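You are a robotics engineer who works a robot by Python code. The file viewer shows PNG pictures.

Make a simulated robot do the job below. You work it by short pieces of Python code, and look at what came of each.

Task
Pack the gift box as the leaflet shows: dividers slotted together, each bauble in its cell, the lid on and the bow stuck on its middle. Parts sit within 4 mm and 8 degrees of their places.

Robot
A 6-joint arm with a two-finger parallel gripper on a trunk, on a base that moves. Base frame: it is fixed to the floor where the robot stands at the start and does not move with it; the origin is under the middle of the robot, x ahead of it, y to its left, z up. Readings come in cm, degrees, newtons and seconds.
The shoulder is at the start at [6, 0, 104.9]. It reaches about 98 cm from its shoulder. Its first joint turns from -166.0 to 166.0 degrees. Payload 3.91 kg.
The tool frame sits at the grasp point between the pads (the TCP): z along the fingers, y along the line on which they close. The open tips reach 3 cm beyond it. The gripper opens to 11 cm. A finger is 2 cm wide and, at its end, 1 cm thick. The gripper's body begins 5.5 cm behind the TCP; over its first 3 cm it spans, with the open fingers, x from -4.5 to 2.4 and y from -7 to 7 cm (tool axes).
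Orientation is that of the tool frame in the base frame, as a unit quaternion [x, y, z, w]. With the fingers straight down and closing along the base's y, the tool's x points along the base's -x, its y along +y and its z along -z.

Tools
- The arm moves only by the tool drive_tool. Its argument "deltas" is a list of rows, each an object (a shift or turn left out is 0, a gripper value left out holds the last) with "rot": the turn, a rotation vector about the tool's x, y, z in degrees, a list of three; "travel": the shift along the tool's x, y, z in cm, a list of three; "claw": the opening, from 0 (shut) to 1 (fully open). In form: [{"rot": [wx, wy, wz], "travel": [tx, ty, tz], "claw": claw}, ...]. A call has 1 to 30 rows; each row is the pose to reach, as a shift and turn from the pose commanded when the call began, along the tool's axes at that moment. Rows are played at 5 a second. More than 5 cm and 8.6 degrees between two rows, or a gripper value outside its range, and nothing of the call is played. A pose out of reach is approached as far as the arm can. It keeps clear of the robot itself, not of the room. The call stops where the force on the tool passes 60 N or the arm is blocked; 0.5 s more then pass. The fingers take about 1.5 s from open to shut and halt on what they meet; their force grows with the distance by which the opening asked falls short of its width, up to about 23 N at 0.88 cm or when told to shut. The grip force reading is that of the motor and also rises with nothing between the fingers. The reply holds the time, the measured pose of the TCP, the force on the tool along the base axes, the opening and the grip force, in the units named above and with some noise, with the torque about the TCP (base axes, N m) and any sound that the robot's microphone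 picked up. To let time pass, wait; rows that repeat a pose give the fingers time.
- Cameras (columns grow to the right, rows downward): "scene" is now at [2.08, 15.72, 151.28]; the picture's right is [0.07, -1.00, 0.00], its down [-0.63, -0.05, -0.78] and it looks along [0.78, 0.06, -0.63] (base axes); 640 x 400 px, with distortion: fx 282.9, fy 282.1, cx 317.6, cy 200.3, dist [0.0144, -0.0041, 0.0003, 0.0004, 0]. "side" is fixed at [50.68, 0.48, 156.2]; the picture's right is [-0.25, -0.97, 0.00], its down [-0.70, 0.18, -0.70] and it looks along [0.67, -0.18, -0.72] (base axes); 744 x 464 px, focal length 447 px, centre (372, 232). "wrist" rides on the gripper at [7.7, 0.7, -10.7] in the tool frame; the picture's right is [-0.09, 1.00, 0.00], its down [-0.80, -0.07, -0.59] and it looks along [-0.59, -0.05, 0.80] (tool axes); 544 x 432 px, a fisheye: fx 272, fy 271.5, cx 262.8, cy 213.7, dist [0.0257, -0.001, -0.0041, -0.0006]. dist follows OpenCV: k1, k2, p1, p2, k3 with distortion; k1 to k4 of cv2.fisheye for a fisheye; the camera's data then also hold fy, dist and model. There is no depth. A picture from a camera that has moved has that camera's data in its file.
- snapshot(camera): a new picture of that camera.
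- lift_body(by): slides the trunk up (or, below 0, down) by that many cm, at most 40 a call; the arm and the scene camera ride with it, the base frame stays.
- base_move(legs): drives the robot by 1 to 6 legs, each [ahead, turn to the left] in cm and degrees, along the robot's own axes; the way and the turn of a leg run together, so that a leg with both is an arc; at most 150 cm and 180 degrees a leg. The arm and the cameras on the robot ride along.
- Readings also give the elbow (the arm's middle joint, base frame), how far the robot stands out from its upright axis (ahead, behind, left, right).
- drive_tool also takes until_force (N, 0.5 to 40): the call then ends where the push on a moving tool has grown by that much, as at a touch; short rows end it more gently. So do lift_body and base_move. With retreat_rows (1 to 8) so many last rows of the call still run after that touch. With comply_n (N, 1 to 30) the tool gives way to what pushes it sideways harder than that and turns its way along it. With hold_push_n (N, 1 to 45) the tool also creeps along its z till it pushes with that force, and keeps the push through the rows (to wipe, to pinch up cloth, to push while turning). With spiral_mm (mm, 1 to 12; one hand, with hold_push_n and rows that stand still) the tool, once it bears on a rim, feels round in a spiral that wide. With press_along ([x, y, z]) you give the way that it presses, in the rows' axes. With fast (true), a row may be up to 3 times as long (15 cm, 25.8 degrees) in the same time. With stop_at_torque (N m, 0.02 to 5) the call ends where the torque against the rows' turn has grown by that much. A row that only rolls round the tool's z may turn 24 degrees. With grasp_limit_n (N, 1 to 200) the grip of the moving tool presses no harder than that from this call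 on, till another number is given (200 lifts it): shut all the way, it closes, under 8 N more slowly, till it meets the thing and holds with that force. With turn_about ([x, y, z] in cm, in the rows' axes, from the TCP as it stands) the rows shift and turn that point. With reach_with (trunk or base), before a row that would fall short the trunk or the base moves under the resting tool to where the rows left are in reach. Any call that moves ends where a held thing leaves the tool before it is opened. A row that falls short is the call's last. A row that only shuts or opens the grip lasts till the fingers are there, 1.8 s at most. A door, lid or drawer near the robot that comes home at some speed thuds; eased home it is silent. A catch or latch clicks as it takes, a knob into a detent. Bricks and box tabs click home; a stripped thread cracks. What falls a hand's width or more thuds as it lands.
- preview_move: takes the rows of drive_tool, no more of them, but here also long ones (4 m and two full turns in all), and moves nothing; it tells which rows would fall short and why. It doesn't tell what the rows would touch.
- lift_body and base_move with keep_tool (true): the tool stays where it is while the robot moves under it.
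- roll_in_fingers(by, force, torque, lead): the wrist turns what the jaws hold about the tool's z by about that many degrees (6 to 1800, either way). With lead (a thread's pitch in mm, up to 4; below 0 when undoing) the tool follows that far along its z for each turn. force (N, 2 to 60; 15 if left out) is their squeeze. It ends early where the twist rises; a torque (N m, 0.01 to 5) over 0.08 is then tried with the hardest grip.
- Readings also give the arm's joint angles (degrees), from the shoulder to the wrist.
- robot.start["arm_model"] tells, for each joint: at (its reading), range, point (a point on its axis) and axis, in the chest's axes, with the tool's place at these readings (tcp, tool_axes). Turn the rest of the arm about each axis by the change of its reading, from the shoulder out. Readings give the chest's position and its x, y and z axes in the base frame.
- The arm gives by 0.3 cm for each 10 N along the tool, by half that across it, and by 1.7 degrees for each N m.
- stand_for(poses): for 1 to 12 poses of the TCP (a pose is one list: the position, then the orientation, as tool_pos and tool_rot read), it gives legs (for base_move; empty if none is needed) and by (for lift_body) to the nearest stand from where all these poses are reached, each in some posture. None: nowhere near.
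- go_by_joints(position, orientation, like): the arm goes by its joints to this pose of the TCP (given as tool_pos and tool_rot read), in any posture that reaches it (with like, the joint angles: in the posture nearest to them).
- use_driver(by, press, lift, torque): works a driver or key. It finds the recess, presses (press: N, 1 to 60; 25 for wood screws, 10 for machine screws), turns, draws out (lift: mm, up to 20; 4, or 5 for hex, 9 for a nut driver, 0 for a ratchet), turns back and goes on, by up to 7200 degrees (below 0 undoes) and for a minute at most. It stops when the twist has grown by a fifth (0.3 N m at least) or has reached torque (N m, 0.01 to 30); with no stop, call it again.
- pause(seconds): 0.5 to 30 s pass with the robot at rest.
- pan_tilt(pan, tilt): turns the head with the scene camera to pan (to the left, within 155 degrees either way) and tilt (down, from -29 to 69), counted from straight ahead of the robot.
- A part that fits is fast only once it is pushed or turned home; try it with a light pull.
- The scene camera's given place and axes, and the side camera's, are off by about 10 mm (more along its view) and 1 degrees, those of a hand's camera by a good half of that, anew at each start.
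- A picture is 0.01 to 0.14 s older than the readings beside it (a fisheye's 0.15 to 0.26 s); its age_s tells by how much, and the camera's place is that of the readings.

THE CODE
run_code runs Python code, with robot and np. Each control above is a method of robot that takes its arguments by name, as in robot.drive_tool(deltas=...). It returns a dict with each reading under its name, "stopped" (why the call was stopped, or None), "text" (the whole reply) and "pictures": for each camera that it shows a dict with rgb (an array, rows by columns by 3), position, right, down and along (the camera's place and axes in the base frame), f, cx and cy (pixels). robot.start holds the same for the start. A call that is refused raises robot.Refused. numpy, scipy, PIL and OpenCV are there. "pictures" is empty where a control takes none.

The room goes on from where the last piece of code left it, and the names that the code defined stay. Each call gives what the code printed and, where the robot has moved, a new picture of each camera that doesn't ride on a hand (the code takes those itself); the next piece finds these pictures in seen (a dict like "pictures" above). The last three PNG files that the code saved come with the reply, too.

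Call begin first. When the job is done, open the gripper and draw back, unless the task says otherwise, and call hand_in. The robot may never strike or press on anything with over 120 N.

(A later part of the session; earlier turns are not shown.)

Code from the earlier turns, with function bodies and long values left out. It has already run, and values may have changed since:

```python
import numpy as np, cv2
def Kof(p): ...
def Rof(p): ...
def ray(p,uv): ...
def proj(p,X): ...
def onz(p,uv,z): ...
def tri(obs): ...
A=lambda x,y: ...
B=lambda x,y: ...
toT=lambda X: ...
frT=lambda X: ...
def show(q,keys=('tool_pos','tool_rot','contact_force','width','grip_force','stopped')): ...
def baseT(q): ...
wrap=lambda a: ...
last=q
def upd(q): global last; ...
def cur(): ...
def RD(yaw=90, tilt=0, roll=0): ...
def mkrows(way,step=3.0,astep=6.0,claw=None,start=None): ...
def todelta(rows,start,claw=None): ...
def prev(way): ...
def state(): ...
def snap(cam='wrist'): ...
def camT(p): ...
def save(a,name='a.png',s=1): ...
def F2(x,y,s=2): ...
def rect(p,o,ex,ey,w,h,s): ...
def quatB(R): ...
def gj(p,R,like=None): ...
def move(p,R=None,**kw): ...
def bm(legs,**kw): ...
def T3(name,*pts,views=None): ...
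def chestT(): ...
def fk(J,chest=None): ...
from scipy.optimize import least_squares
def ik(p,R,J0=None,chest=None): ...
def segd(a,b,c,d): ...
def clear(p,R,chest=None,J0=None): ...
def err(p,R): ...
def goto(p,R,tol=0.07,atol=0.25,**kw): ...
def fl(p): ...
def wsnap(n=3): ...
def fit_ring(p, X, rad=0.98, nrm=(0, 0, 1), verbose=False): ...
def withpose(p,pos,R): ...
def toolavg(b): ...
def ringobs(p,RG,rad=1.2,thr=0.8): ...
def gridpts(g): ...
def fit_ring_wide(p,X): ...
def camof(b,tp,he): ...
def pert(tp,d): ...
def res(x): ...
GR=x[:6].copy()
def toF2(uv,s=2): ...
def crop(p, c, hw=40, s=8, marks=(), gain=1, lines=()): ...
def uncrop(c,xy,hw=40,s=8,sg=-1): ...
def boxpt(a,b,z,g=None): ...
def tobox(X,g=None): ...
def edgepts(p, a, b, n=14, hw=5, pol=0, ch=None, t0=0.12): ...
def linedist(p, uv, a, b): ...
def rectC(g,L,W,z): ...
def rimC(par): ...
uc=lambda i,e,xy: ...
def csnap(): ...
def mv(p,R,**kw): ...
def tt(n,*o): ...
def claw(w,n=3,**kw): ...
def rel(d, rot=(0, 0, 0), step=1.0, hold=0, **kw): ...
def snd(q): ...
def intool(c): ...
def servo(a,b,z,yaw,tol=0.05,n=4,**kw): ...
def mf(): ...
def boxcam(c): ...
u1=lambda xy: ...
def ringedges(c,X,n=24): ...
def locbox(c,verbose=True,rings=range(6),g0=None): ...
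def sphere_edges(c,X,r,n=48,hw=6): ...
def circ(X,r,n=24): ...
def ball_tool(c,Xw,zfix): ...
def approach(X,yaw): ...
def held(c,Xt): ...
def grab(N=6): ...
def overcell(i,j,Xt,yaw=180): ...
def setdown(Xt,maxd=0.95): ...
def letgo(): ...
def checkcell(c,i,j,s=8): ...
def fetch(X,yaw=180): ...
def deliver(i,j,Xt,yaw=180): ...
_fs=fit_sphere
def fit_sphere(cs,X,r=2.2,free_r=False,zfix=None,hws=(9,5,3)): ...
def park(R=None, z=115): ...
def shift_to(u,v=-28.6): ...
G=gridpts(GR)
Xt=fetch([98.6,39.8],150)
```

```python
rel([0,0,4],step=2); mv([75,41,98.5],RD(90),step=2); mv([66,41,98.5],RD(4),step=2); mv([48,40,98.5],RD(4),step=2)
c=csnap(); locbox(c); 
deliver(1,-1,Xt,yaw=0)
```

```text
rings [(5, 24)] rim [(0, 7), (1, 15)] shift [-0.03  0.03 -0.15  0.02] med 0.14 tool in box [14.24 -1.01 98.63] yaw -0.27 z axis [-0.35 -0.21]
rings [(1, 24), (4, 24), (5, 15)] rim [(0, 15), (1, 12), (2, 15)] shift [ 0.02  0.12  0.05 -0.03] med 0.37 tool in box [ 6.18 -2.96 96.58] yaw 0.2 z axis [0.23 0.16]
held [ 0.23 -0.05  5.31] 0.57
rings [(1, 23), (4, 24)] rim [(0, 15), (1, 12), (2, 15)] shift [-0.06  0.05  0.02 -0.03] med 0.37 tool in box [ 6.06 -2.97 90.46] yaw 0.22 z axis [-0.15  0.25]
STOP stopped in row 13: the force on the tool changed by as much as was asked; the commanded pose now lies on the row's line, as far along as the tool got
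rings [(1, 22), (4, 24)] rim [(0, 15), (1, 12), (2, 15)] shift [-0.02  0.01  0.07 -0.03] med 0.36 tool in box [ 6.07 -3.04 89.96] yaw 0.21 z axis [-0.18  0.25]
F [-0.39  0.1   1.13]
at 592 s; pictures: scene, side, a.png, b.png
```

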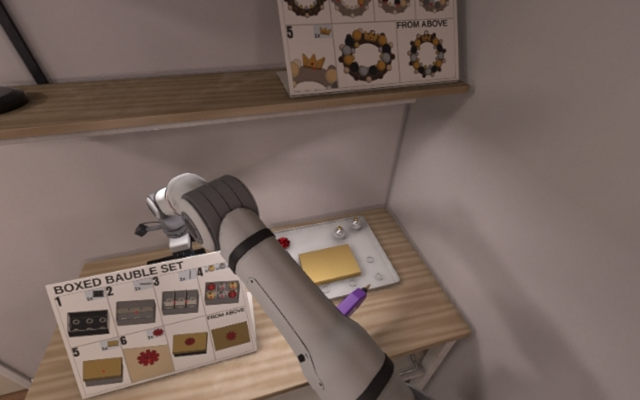

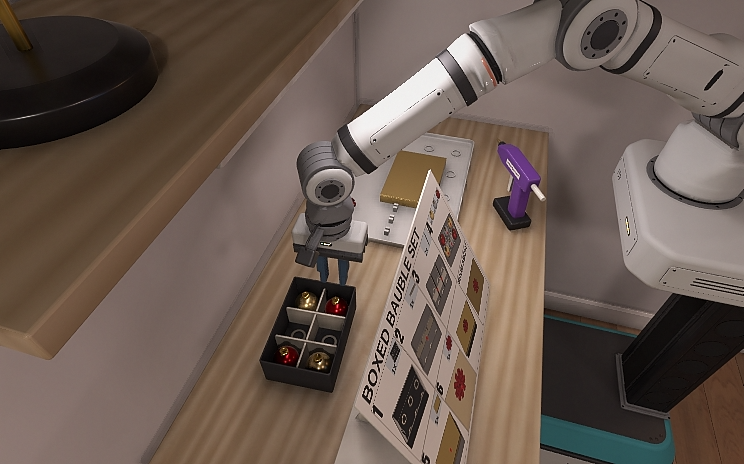

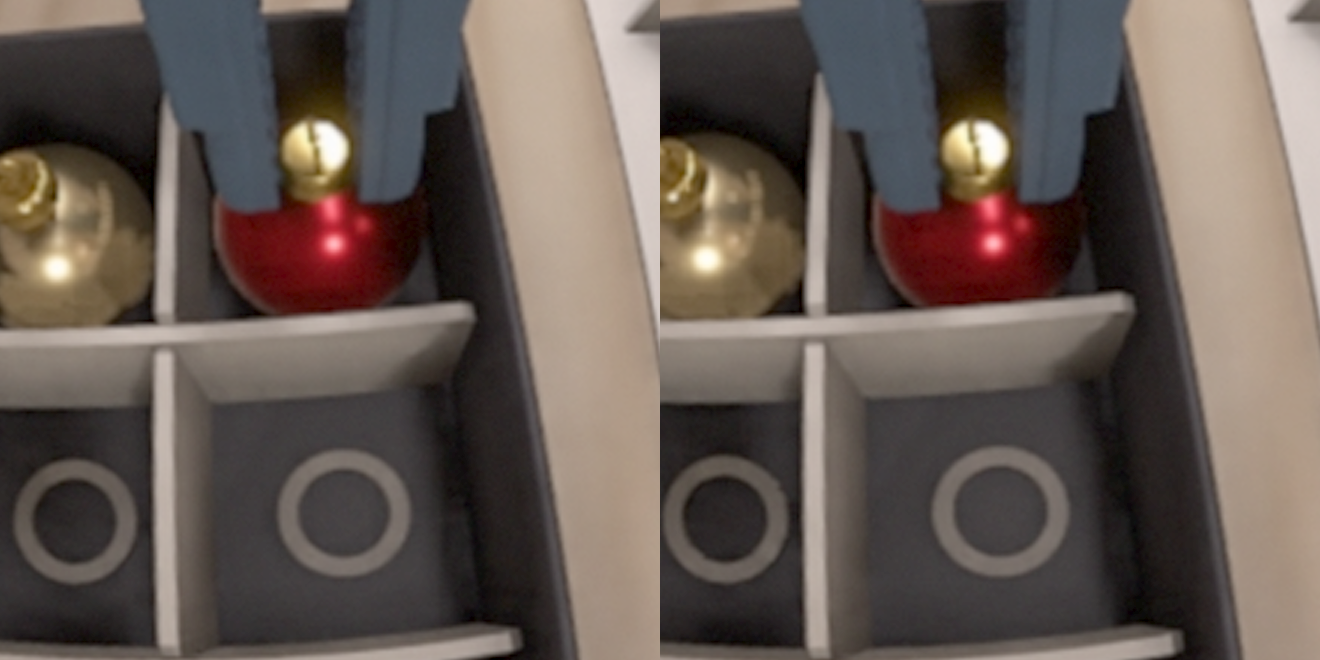

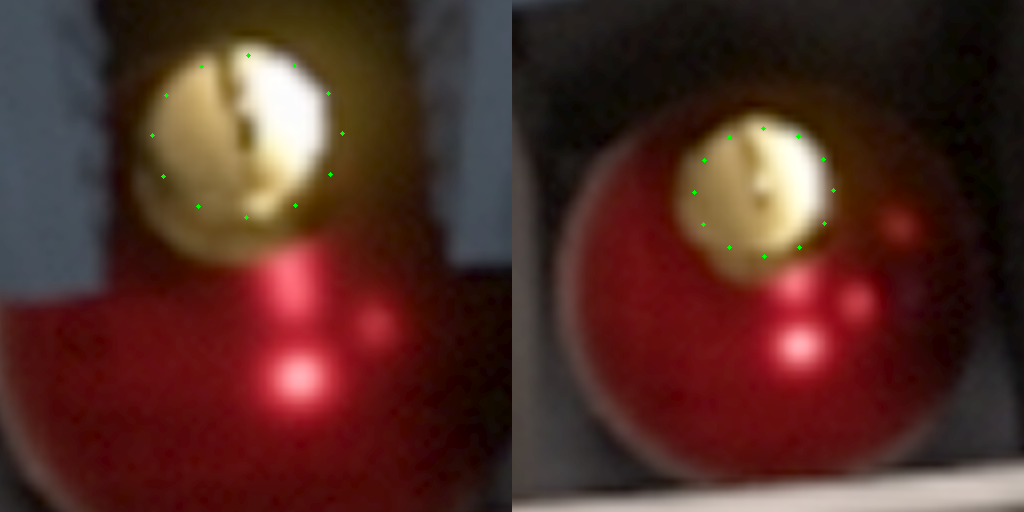

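```python
mv([50,40,99],RD(4)); mv([68,41,99],RD(4)); mv([80,42,99],RD(90)); mv([99.2,47.1,95],RD(120))
c,Xw=approach([99.2,47.15],120)
def outline(c,X,r=2.2,n=16):
    d=X-c['position'];L=np.linalg.norm(d);d=d/L;e1=np.cross(d,[0.3,0.2,1]);e1/=np.linalg.norm(e1);e2=np.cross(d,e1);al=np.arcsin(r/L)
    return [proj(c,c['position']+np.cos(al)*d+np.sin(al)*(np.cos(a)*e1+np.sin(a)*e2)) for a in np.arange(n)*2*np.pi/n]
save(crop(c,(265,150),60,7,gain=1.0,marks=outline(c,Xw)+list(proj(c,circ(Xw+[0,0,2.87],0.66,12)))),'a.png')
```

```text
ball [99.19 47.05 84.58] tool [0.1  0.04 7.49] 0.4
ball [99.27 47.11 84.58] tool [0.04 0.11 7.57] 0.43
down [99.12 47.18 89.89] ball [99.25 47.08 84.58] tool [ 0.16 -0.03  5.31] 0.35
at 608 s; pictures: scene, side, a.png
```

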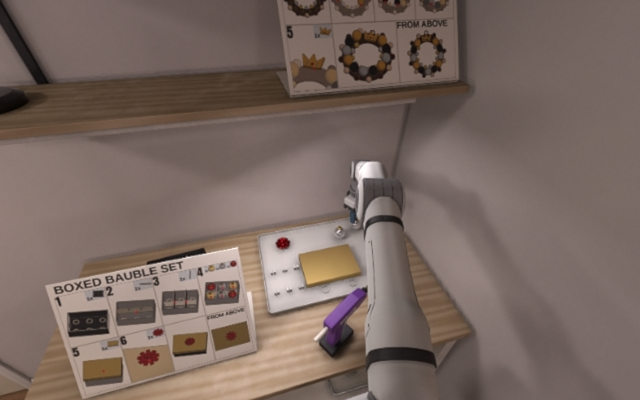

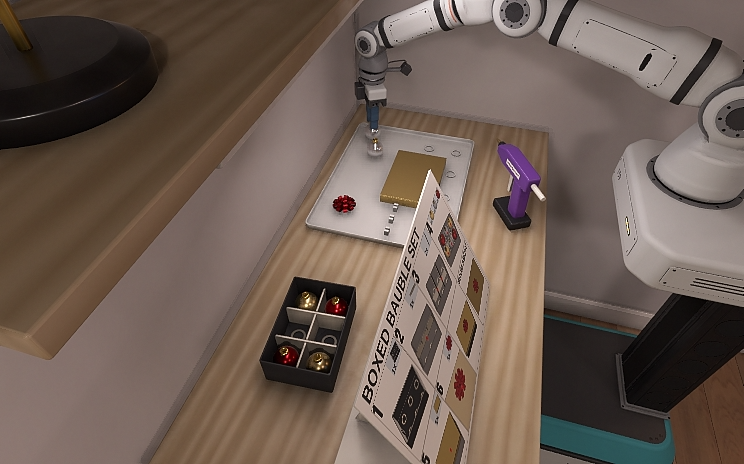

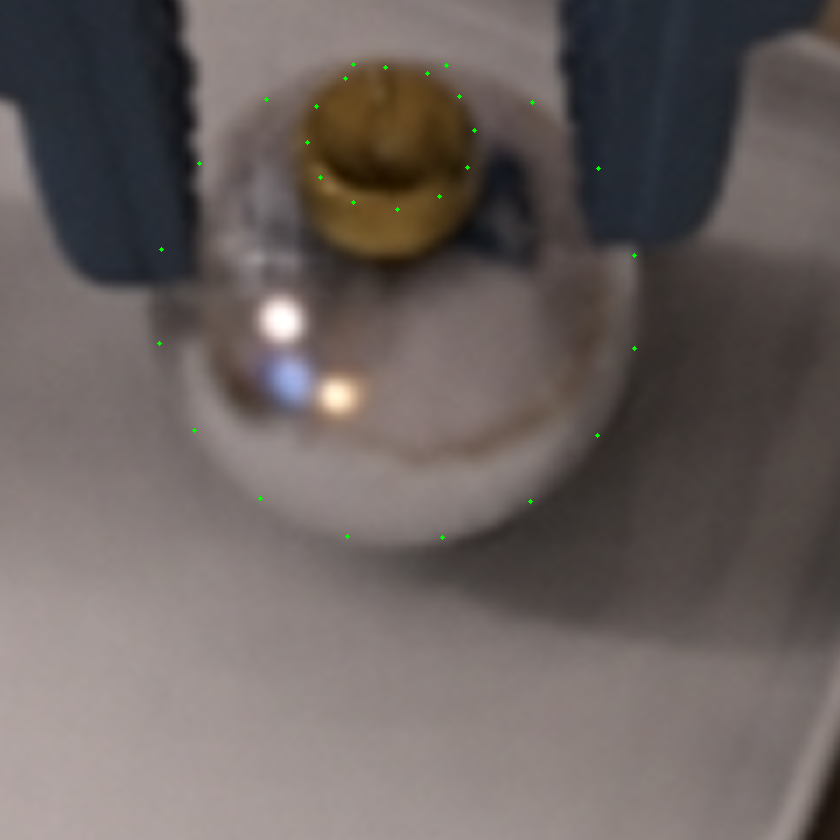

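```python
c1,c2=grab(); Xt=held(c2,[0.16,-0.02,5.31])[0]; print(held(c1,[0.16,-0.02,5.31]),Xt)
save(np.hstack([crop(k,(265,150),60,4,gain=1.3) for k in(c,c1,c2)]),'c.png')
if 1.2<last['width']<1.45:
    rel([0,0,4],step=2); mv([75,41,98.5],RD(180),step=2); mv([48,40,98.5],RD(184),step=2)
    deliver(0,-1,Xt,yaw=180)
```

```text
w 1.31 4.3 [-0.14  0.02 -0.61]
w 1.31 4.4
(array([ 0.17, -0.02,  5.31]), np.float64(0.5033451944044722)) [0.24 0.06 5.31]
rings [(1, 20), (4, 14)] rim [(0, 15), (1, 20), (2, 20), (3, 10)] shift [-0.1   0.12  0.01  0.05] med 0.27 tool in box [-0.27 -2.96 96.52] yaw -179.92 z axis [0.44 0.12]
held [0.14 0.11 5.31] 1.34
rings [(1, 17)] rim [(0, 14), (1, 20), (2, 15)] shift [-0.02  0.07  0.07 -0.02] med 0.38 tool in box [-0.21 -2.86 90.64] yaw -179.92 z axis [-0.01  0.19]
STOP stopped in row 12: the force on the tool changed by as much as was asked; the commanded pose now lies on the row's line, as far along as the tool got
rings [(1, 18)] rim [(0, 14), (1, 20), (2, 14)] shift [0.   0.04 0.07 0.04] med 0.34 tool in box [-0.19 -2.89 89.93] yaw -179.94 z axis [-0.04  0.13]
F [-0.09 -0.36  0.87]
at 641 s; pictures: scene, side, c.png, a.png, b.png
```

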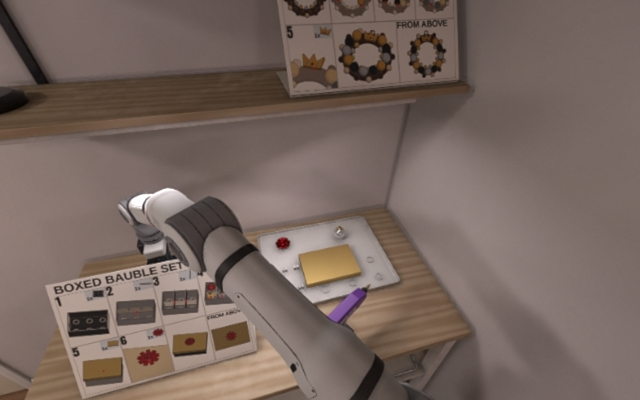

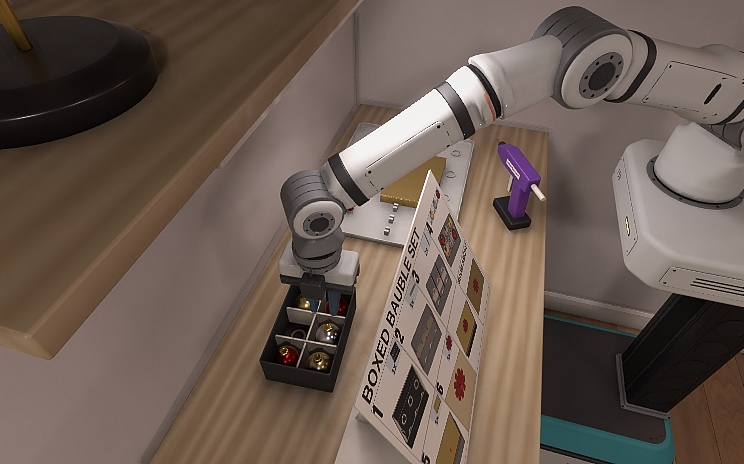

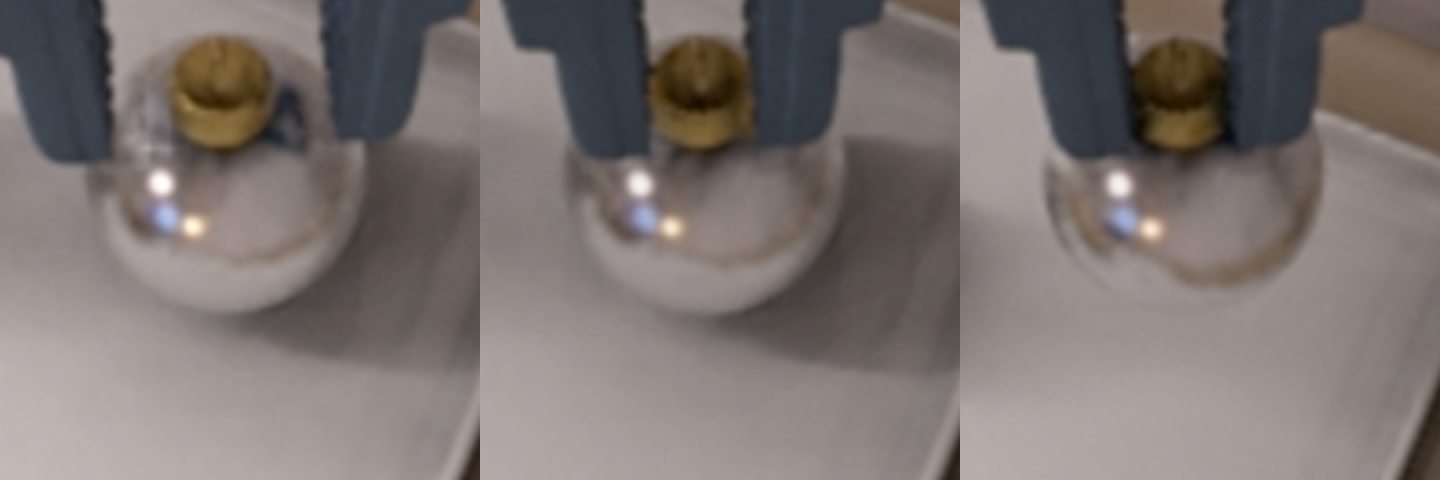

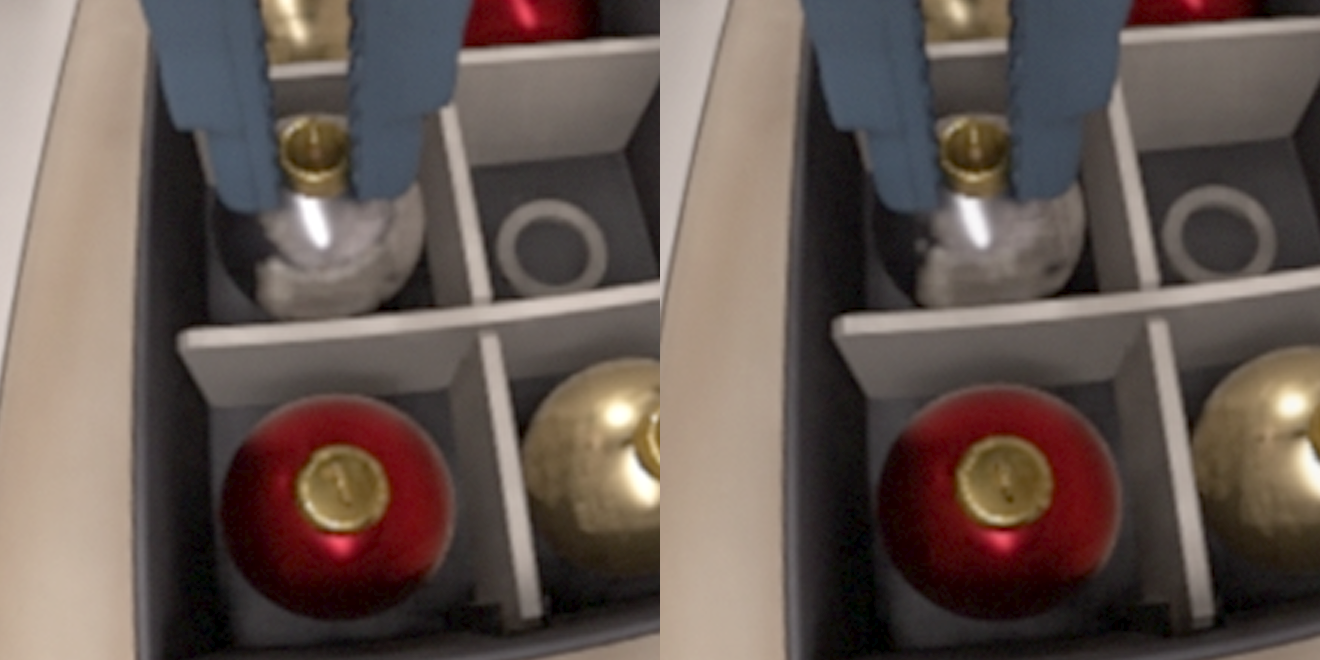

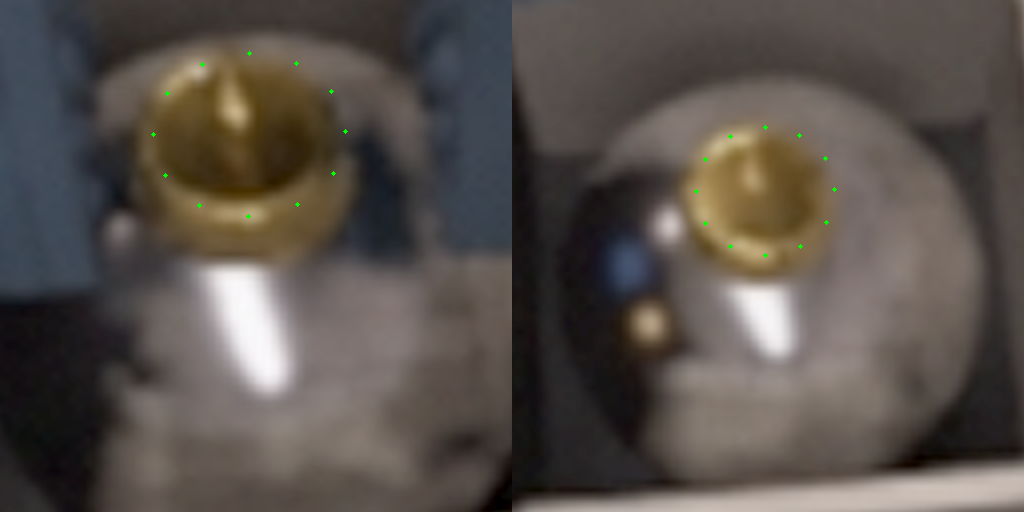

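```python
park(RD(90)); shift_to(62.5); state()
G=gridpts(GR)
for p,y in ((G[1],180),([91.4,44.1],130)): clear([p[0],p[1],89.8],RD(y)); clear([p[0],p[1],98.5],RD(y))
```

```text
base [ 75.2  -37.18 181.4 ] 
base [ 61.36 -37.    91.1 ] 
base [ 61.58 -29.08  90.4 ] 
T [ 61.15  12.92 114.86] z [ 0.  0. -1.] y [-1.   -0.01  0.  ] F [1.25 0.03 0.  ] w 2.23 0.0 J [-0.4, 3.2, 0.0, 129.3, 0.0, 47.6, 0.1] elb [ 61.62 -17.05 157.66]
[33.65 43.04 89.8 ] J [-23.  70.   0.  54.   0.  56. -67.] err 0.0 leaf: fore 12.0 hand 17.4 elbow [ 46.  13. 128.] wrist [ 34.  43. 110.]
[33.65 43.04 98.5 ] J [-23.  63.   0.  55.   0.  62. -67.] err 0.0 leaf: fore 18.0 hand 17.4 elbow [ 47.  11. 133.] wrist [ 34.  43. 119.]
[91.4 44.1 89.8] J [ 24.  74.   0.  46.  -0.  60. -64.] err 0.0 leaf: fore 29.7 hand 39.9 elbow [ 78.  13. 126.] wrist [ 91.  44. 110.]
[91.4 44.1 98.5] J [ 24.  66.   0.  48.  -0.  66. -64.] err 0.0 leaf: fore 33.1 hand 39.9 elbow [ 77.  12. 131.] wrist [ 91.  44. 119.]
at 665 s; pictures: scene, side
```

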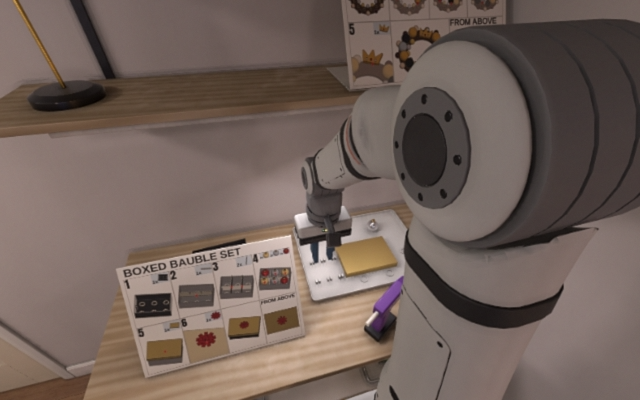

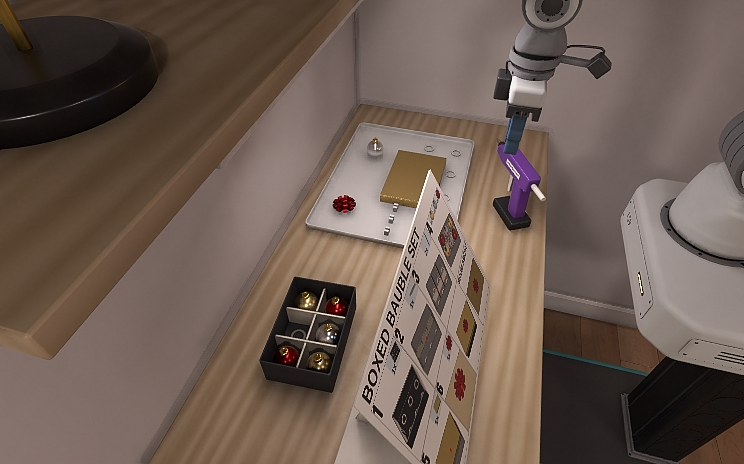

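```python
mv([72,15,114],RD(90)); mv([78,30,106],RD(100)); mv([91.4,44.1,95],RD(130),via=[([86,39,100],RD(130))])
c,Xw=approach([91.4,44.1],130)
save(crop(c,(265,150),60,7,gain=1.0,marks=outline(c,Xw)+list(proj(c,circ(Xw+[0,0,2.87],0.66,12)))),'a.png')
```

```text
ball [91.41 44.18 84.58] tool [0.05 0.01 7.37] 1.62
ball [91.35 44.17 84.58] tool [ 0.13 -0.04  7.5 ] 1.3
ball [91.34 44.14 84.58] tool [ 0.07 -0.16  7.5 ] 1.76
down [91.4  44.25 89.88] ball [91.32 44.24 84.58] tool [-0.04  0.03  5.3 ] 0.28
at 680 s; pictures: scene, side, a.png
```

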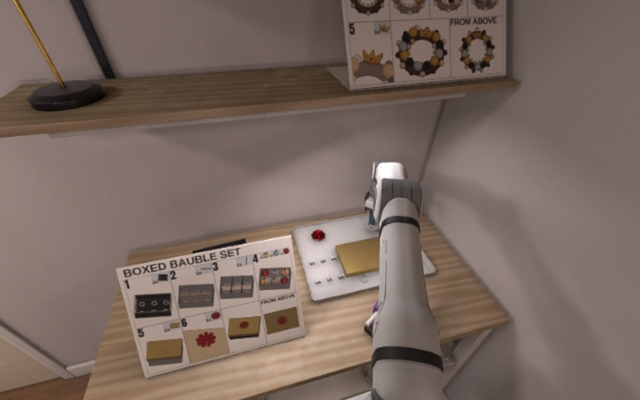

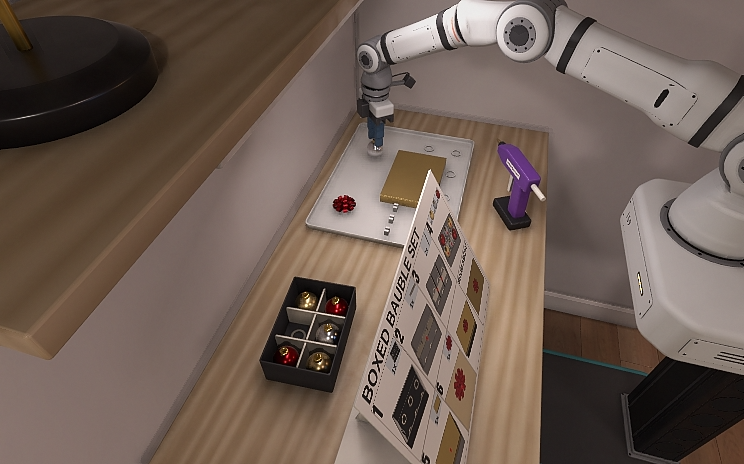

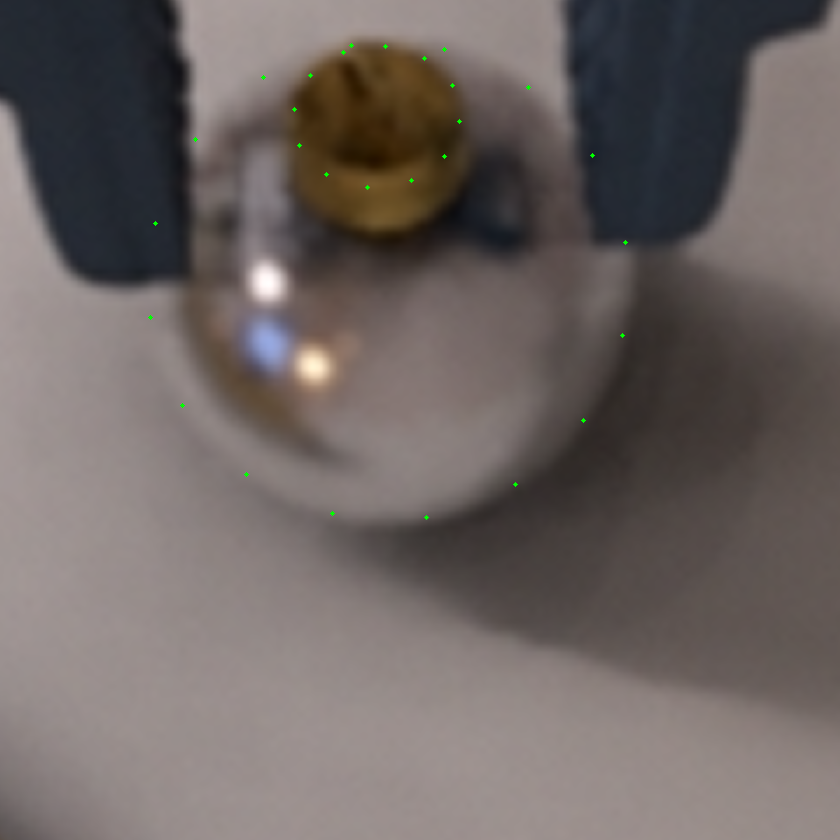

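```python
c1,c2=grab(); print(held(c1,[-0.02,0,5.3]),held(c2,[-0.02,0,5.3])); Xt=np.array([0.0,0,5.3])
save(np.hstack([crop(k,(265,150),60,4,gain=1.3) for k in(c,c1,c2)]),'c.png')
if 1.2<last['width']<1.45:
    rel([0,0,4],step=2); mv([75,43,98.5],RD(94),step=2); mv([46,43,98.5],RD(94),step=2)
    deliver(0,1,Xt,yaw=90)
```

```text
w 1.32 5.9 [ 0.02 -0.1   0.47]
w 1.32 5.9
(array([-0.03, -0.01,  5.3 ]), np.float64(0.6276108616538437)) (array([-0.03, -0.02,  5.3 ]), np.float64(0.4648462518508664))
rings [(1, 13)] rim [(0, 20), (1, 20), (2, 15), (3, 16)] shift [-0.01 -0.01  0.04 -0.03] med 0.26 tool in box [-0.09  3.01 96.5 ] yaw 90.18 z axis [0.54 0.07]
held [0.04 0.02 5.3 ] 0.59
rings [] rim [(0, 20), (1, 20), (2, 14), (3, 20)] shift [-0.08  0.08  0.09  0.  ] med 0.22 tool in box [ 0.02  3.   90.53] yaw 90.18 z axis [-0.17 -0.28]
STOP stopped in row 13: the force on the tool changed by as much as was asked; the commanded pose now lies on the row's line, as far along as the tool got
rings [(1, 8)] rim [(0, 20), (1, 20), (2, 14), (3, 20)] shift [-0.03  0.08  0.01  0.01] med 0.23 tool in box [ 0.12  2.87 89.97] yaw 90.18 z axis [-0.19 -0.34]
F [ 0.05 -0.37  0.83]
at 713 s; pictures: scene, side, c.png, a.png, b.png
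```

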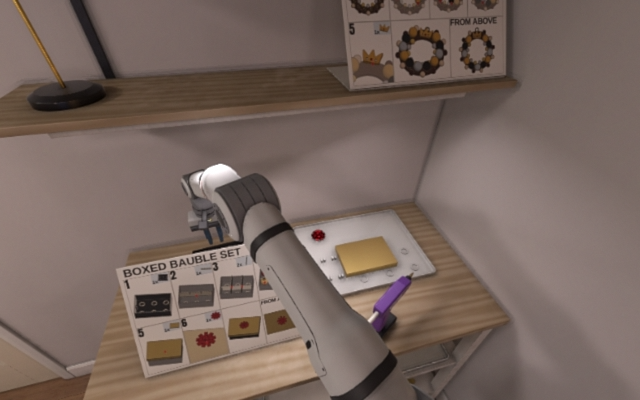

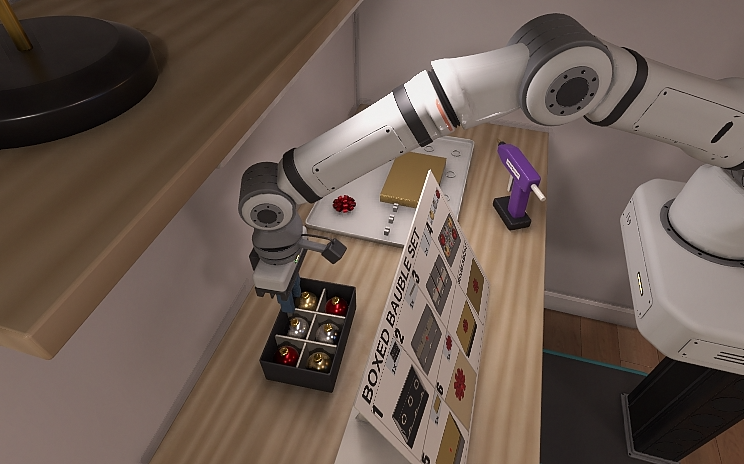

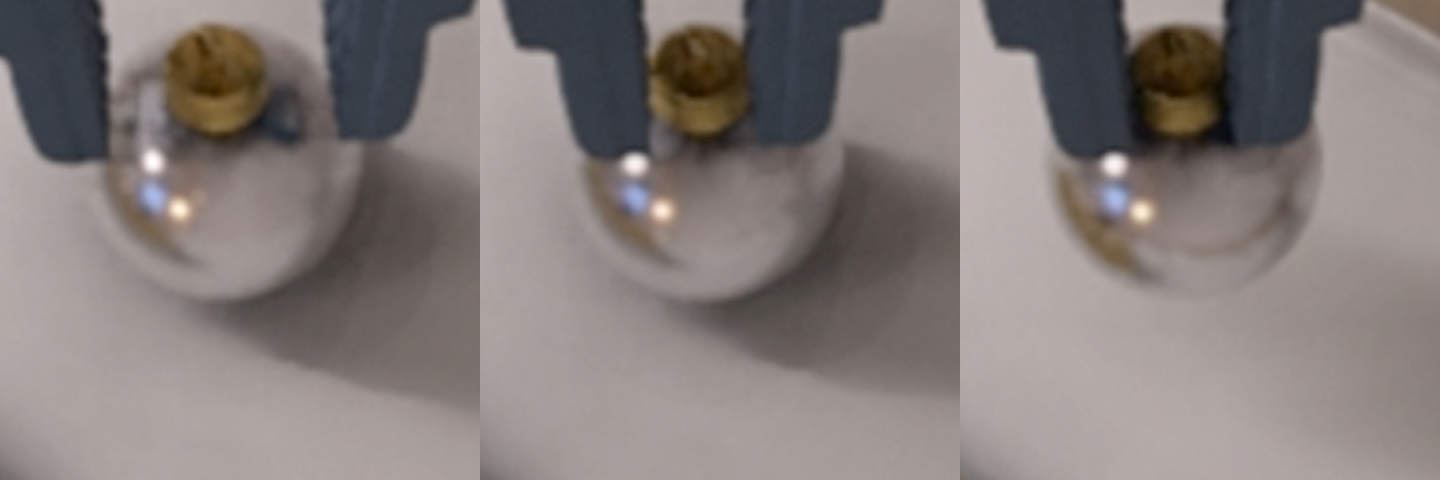

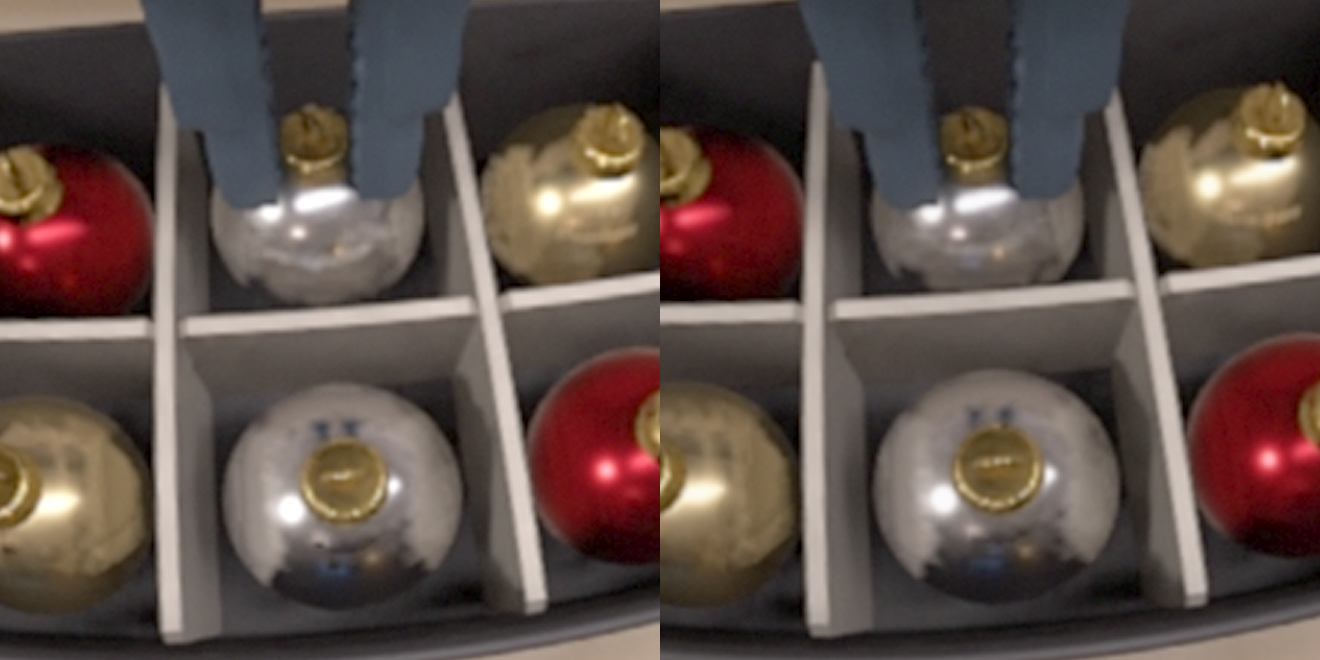

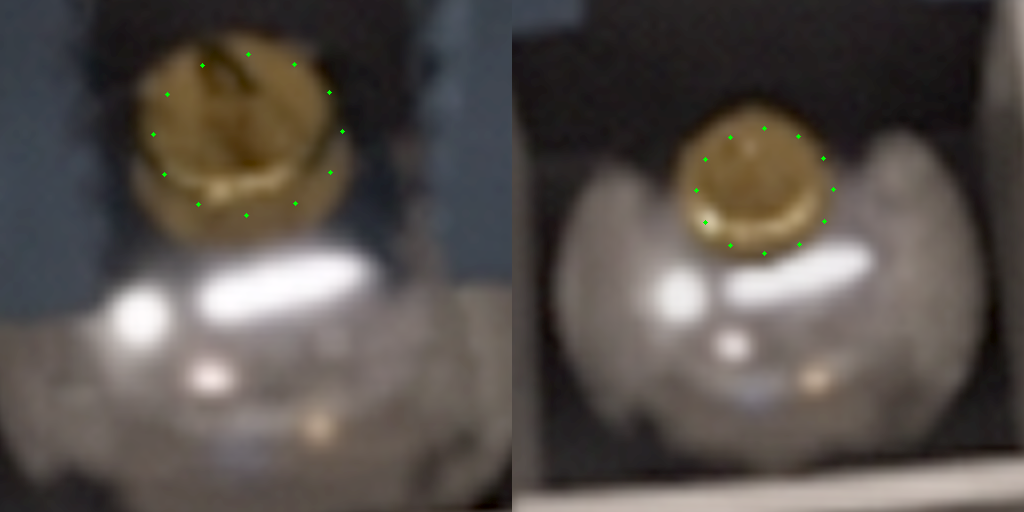

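```python
claw(11,grasp_limit_n=200)
CK=[]
for p,y in ((boxpt(0,4,97),90),(boxpt(-3,0,97),180),(boxpt(3,0,97),0)):
    if y==0: mv(boxpt(0,2,97),RD(94))
    mv(p,RD(y+GR[3])); CK.append(boxcam(csnap()))
cb,sb=np.cos(np.radians(GR[3])),np.sin(np.radians(GR[3])); ea=np.array([cb,sb,0]);eb=np.array([-sb,cb,0])
ims=[]
for c in CK:
    im=rect(c,boxpt(-10,6.5,87.47),ea,-eb,20,13,36); im=(255*(im/255.)**(1/1.4)).astype(np.uint8)
    for i in(-1,0,1):
        for j in(-1,1): cv2.circle(im,(int(round((10+i*5.91)*36)),int(round((6.5-j*2.955)*36))),24,(0,255,0),1,cv2.LINE_AA)
    ims.append(im)
save(np.vstack([np.hstack(ims[:2]),np.hstack([ims[2],cv2.resize(fl(CK[0])[160:],(720,468))])]),'a.png')
```

```text
at 728 s; pictures: scene, side, a.png
```

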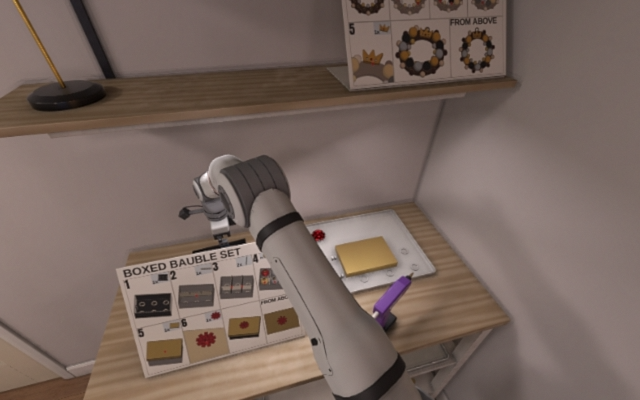

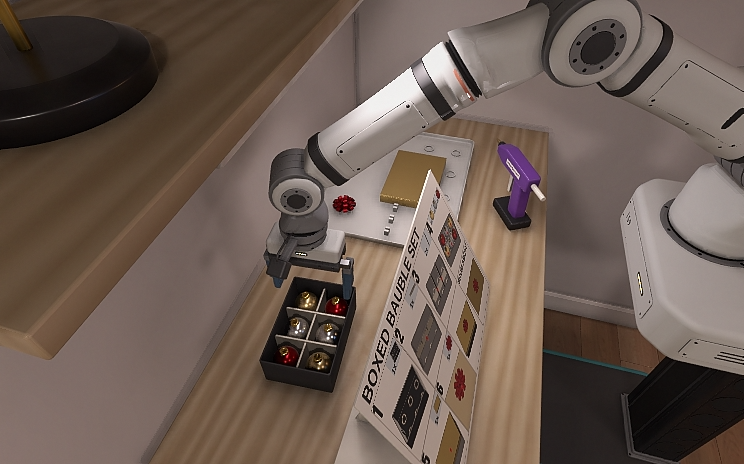

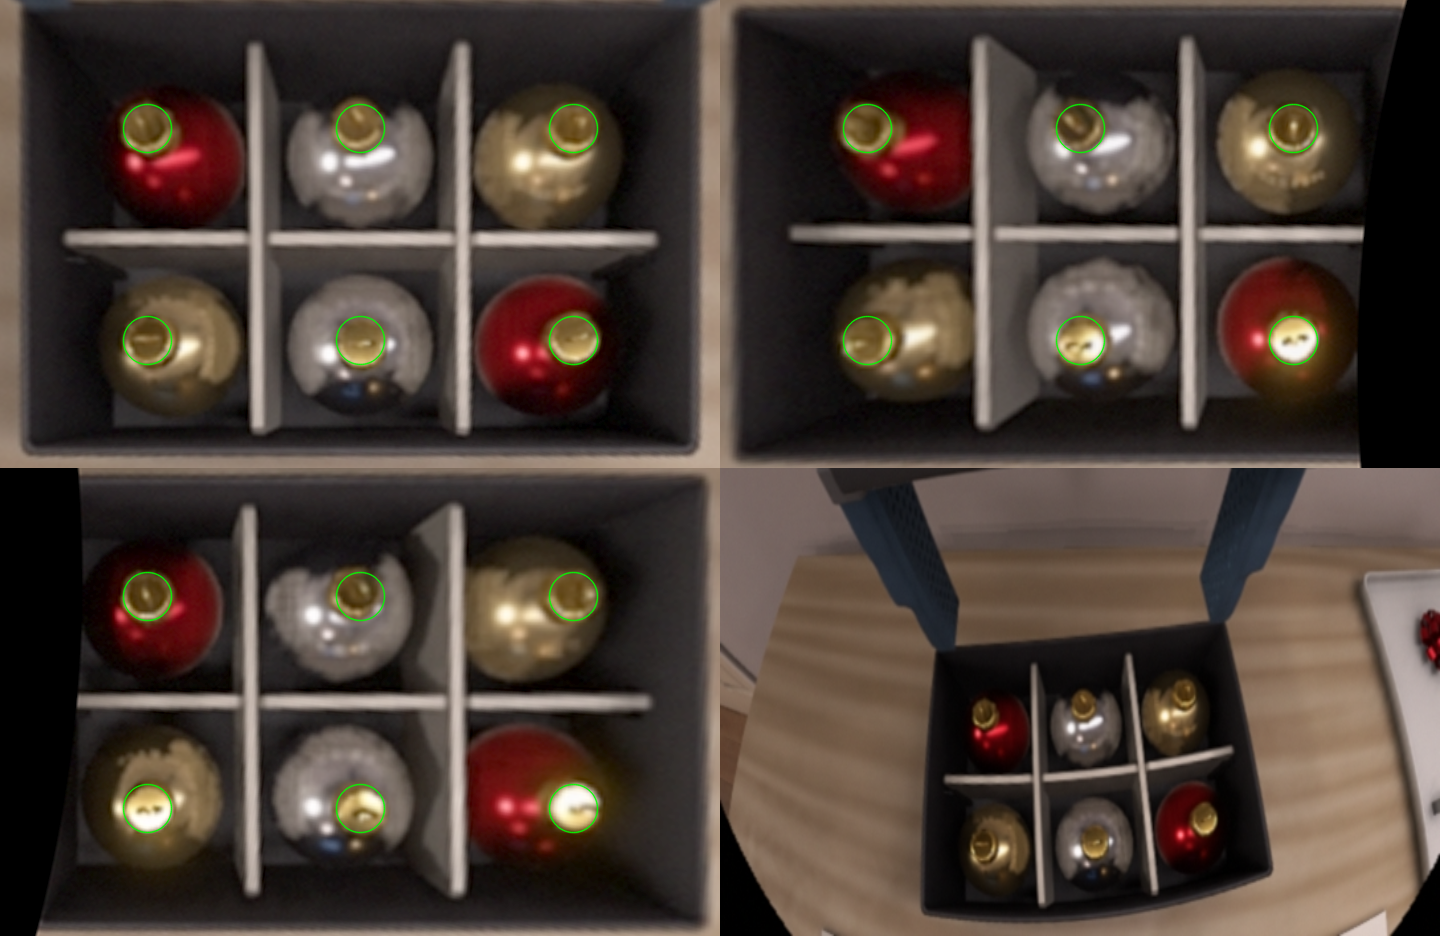

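```python
mv(boxpt(3,2,99),RD(94)); mv([70,42,99],RD(90)); LV=[]
for p,R in [([70,42,96],RD(90)),([83,37,98],RD(90)),([84,31,97],RD(180)),([88,32,93],RD(135)),([80,32,97],RD(20))]:
    if R[0,0]<-0.5: mv([84,34,98],RD(90))
    mv(p,R); LV.append(csnap())
save(np.vstack([np.hstack([fl(LV[1]),fl(LV[2])]),np.hstack([fl(LV[3]),fl(LV[4])])]),'a.png',1.3)
save(fl(LV[0]),'b.png',2)
def lidC(L): return rectC([L[0],L[1],0,L[2]],L[3],L[4],L[5])
LID=np.array([83.2,31.65,-0.5,18.7,12.8,84.55])
for hw in(8,4,3):
    C=lidC(LID);E=[]
    for p in LV[1:]:
        for k in range(4):
            # only edges whose side wall is hidden from this camera
            m=(C[k]+C[(k+1)%4])/2;n_=m[:2]-LID[:2]
            if (p['position'][:2]-m[:2])@n_>0: continue
            e=[u for u,s_ in edgepts(p,C[k],C[(k+1)%4],hw=hw,ch=(1,0,-1)) if s_>10 and u[1]<250]
            if len(e)>3: E.append((p,k,np.array(e)))
    def f(L):
        C=lidC(L);return np.concatenate([linedist(p,e,C[k],C[(k+1)%4]) for p,k,e in E])
    s=least_squares(f,LID,loss='cauchy',f_scale=0.5);LID=s.x;print(LID,np.median(abs(s.fun)),len(s.fun),[k for _,k,_ in E])
```

```text
[83.18 31.65 -0.21 18.79 12.94 84.53] 0.31447648275555284 165 [1, 2, 3, 0, 1, 2, 3, 0, 2, 0, 1, 2]
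[83.18 31.65 -0.21 18.79 12.93 84.54] 0.3282381910186012 169 [1, 2, 3, 0, 1, 2, 3, 0, 2, 3, 0, 1, 2]
[83.18 31.65 -0.2  18.79 12.93 84.54] 0.32530312328312816 169 [1, 2, 3, 0, 1, 2, 3, 0, 2, 3, 0, 1, 2]
at 750 s; pictures: scene, side, a.png, b.png
```

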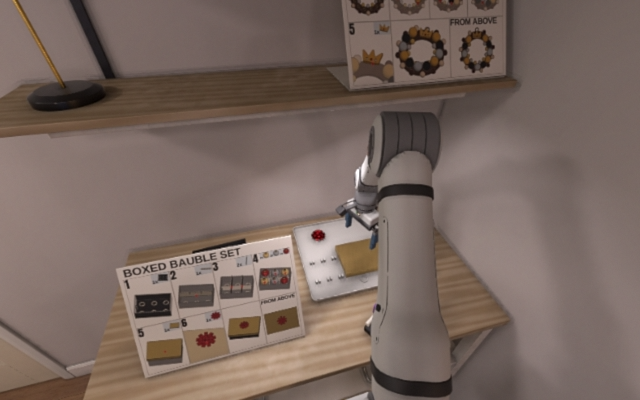

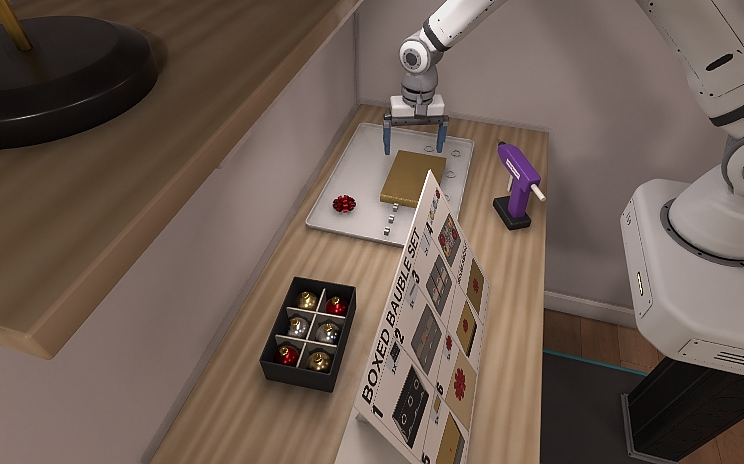

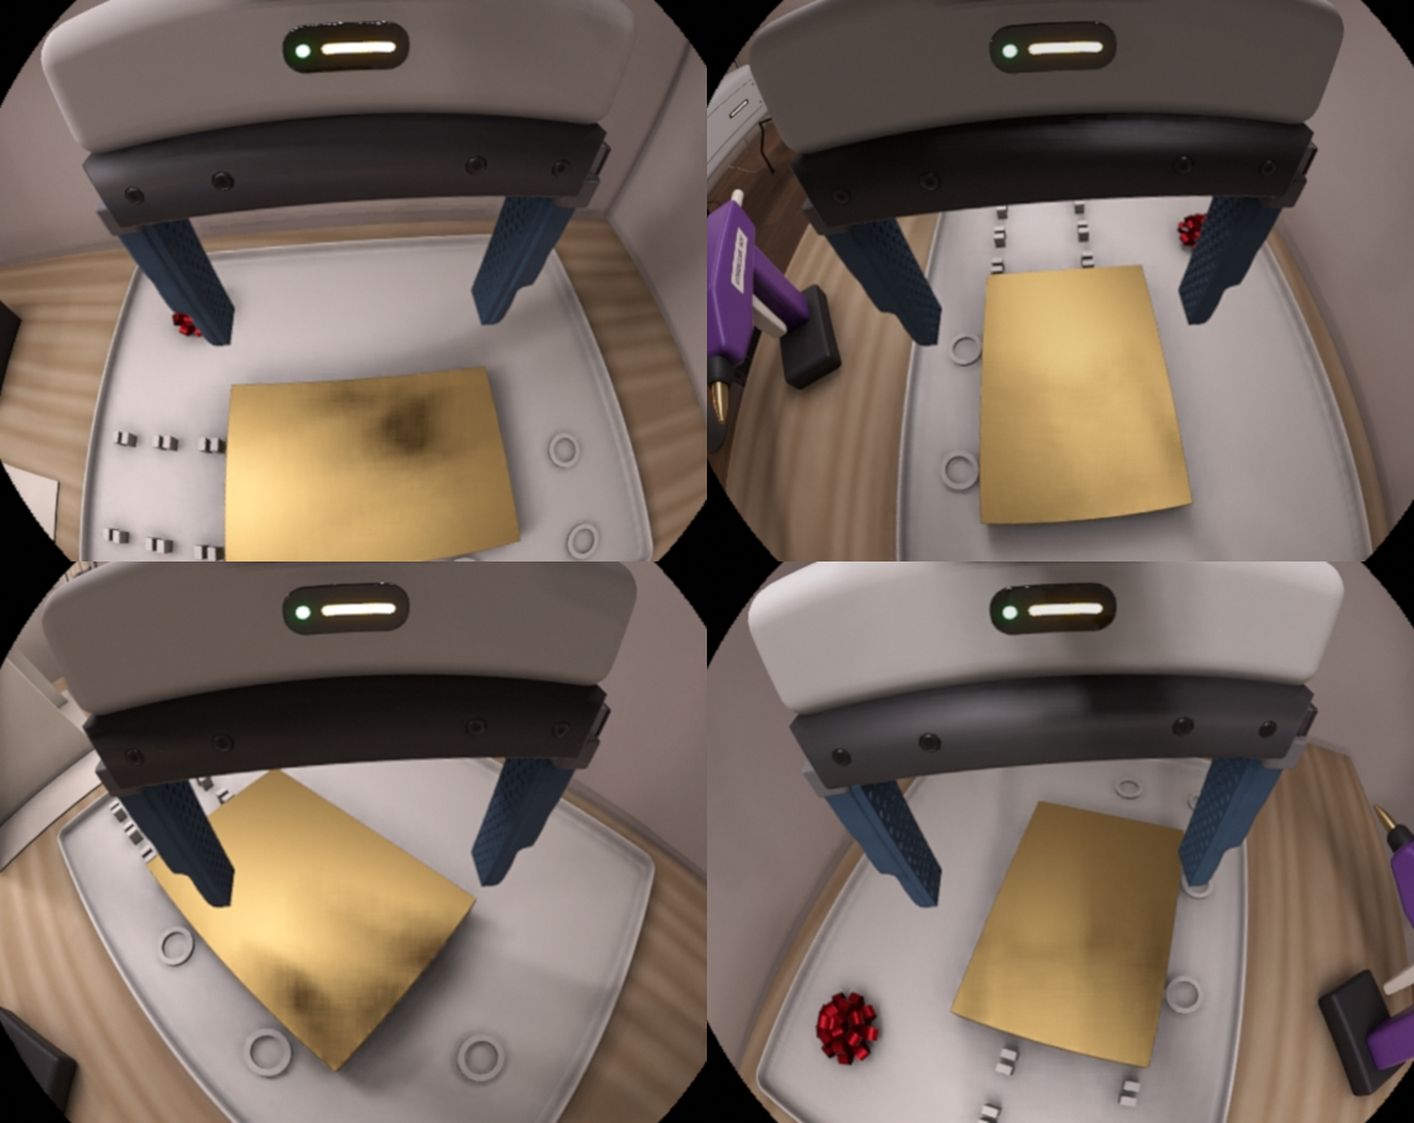

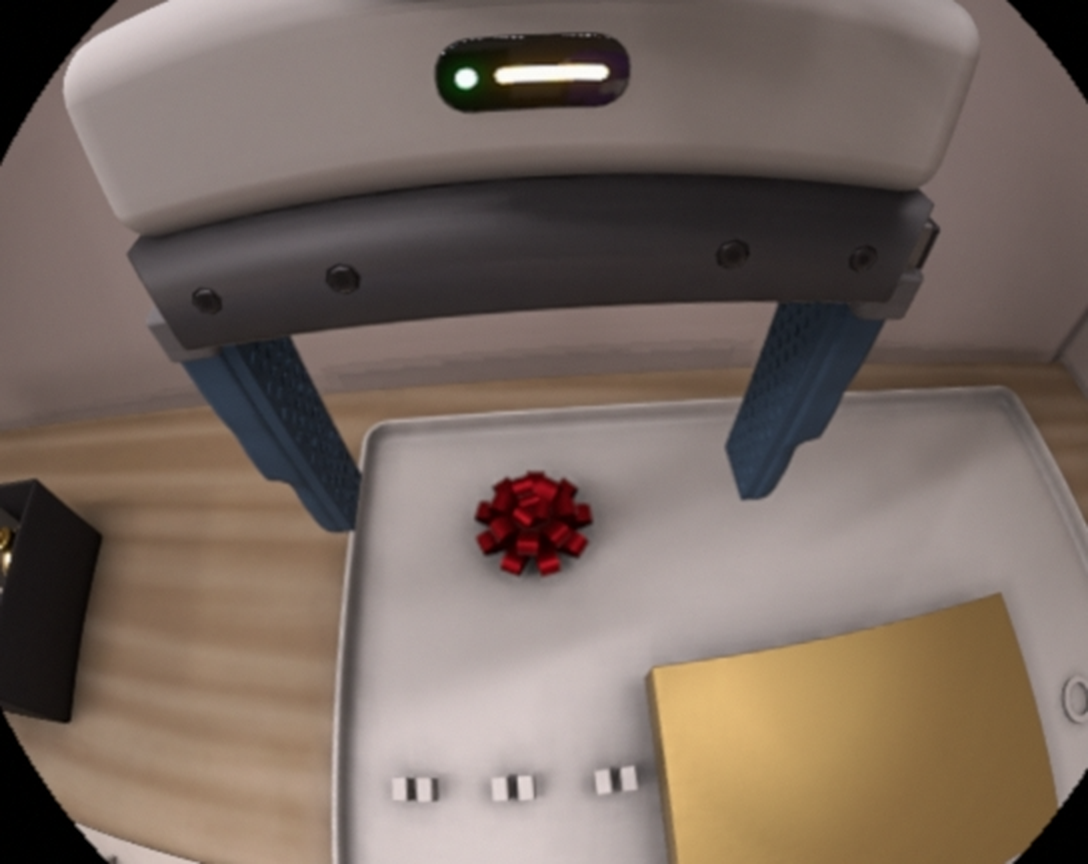

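```python
Q=lambda x_,y_:F2(x_%707.2,y_%561.6,1.3)
print('nozzle',*tri([(LV[2],Q(720,425)),(LV[4],Q(1375,806))]))
sdT=camT(seen['side'])
print('stick end',*tri([(LV[2],Q(738,192)),(sdT,(543,198))]))
C=lidC(LID); apex=C[1]; yawL=135+LID[2]; Rc_=RD(yawL); bis=-Rc_[:,0]
Wg=10.3; Pg=apex+bis*(Wg/2-1.0); Pg[2]=85.95; print(apex,Pg); clear(Pg,Rc_)
mv([84,34,98],RD(90)); mv([Pg[0],Pg[1],89],Rc_,via=[([Pg[0],Pg[1],93],Rc_)])
c=csnap(); print(c['tool'][0])
save(crop(c,(265,120),(150,110),4,lines=[(C[k],C[(k+1)%4]) for k in range(4)]),'a.png')
```

```text
nozzle [89.68 13.62 94.54] [0.7, 0.5]
stick end [70.44  3.05 95.19] [1.9, 1.3]
[92.55 25.15 84.54] [89.63 28.09 85.95]
[89.63 28.09 85.95] J [ 29.  58.   0.  91.   0.  31. -74.] err 0.0 leaf: fore 31.9 hand 33.8 elbow [ 79.   8. 136.] wrist [ 90.  28. 106.]
[89.56 28.06 88.84]
at 756 s; pictures: scene, side, a.png
```

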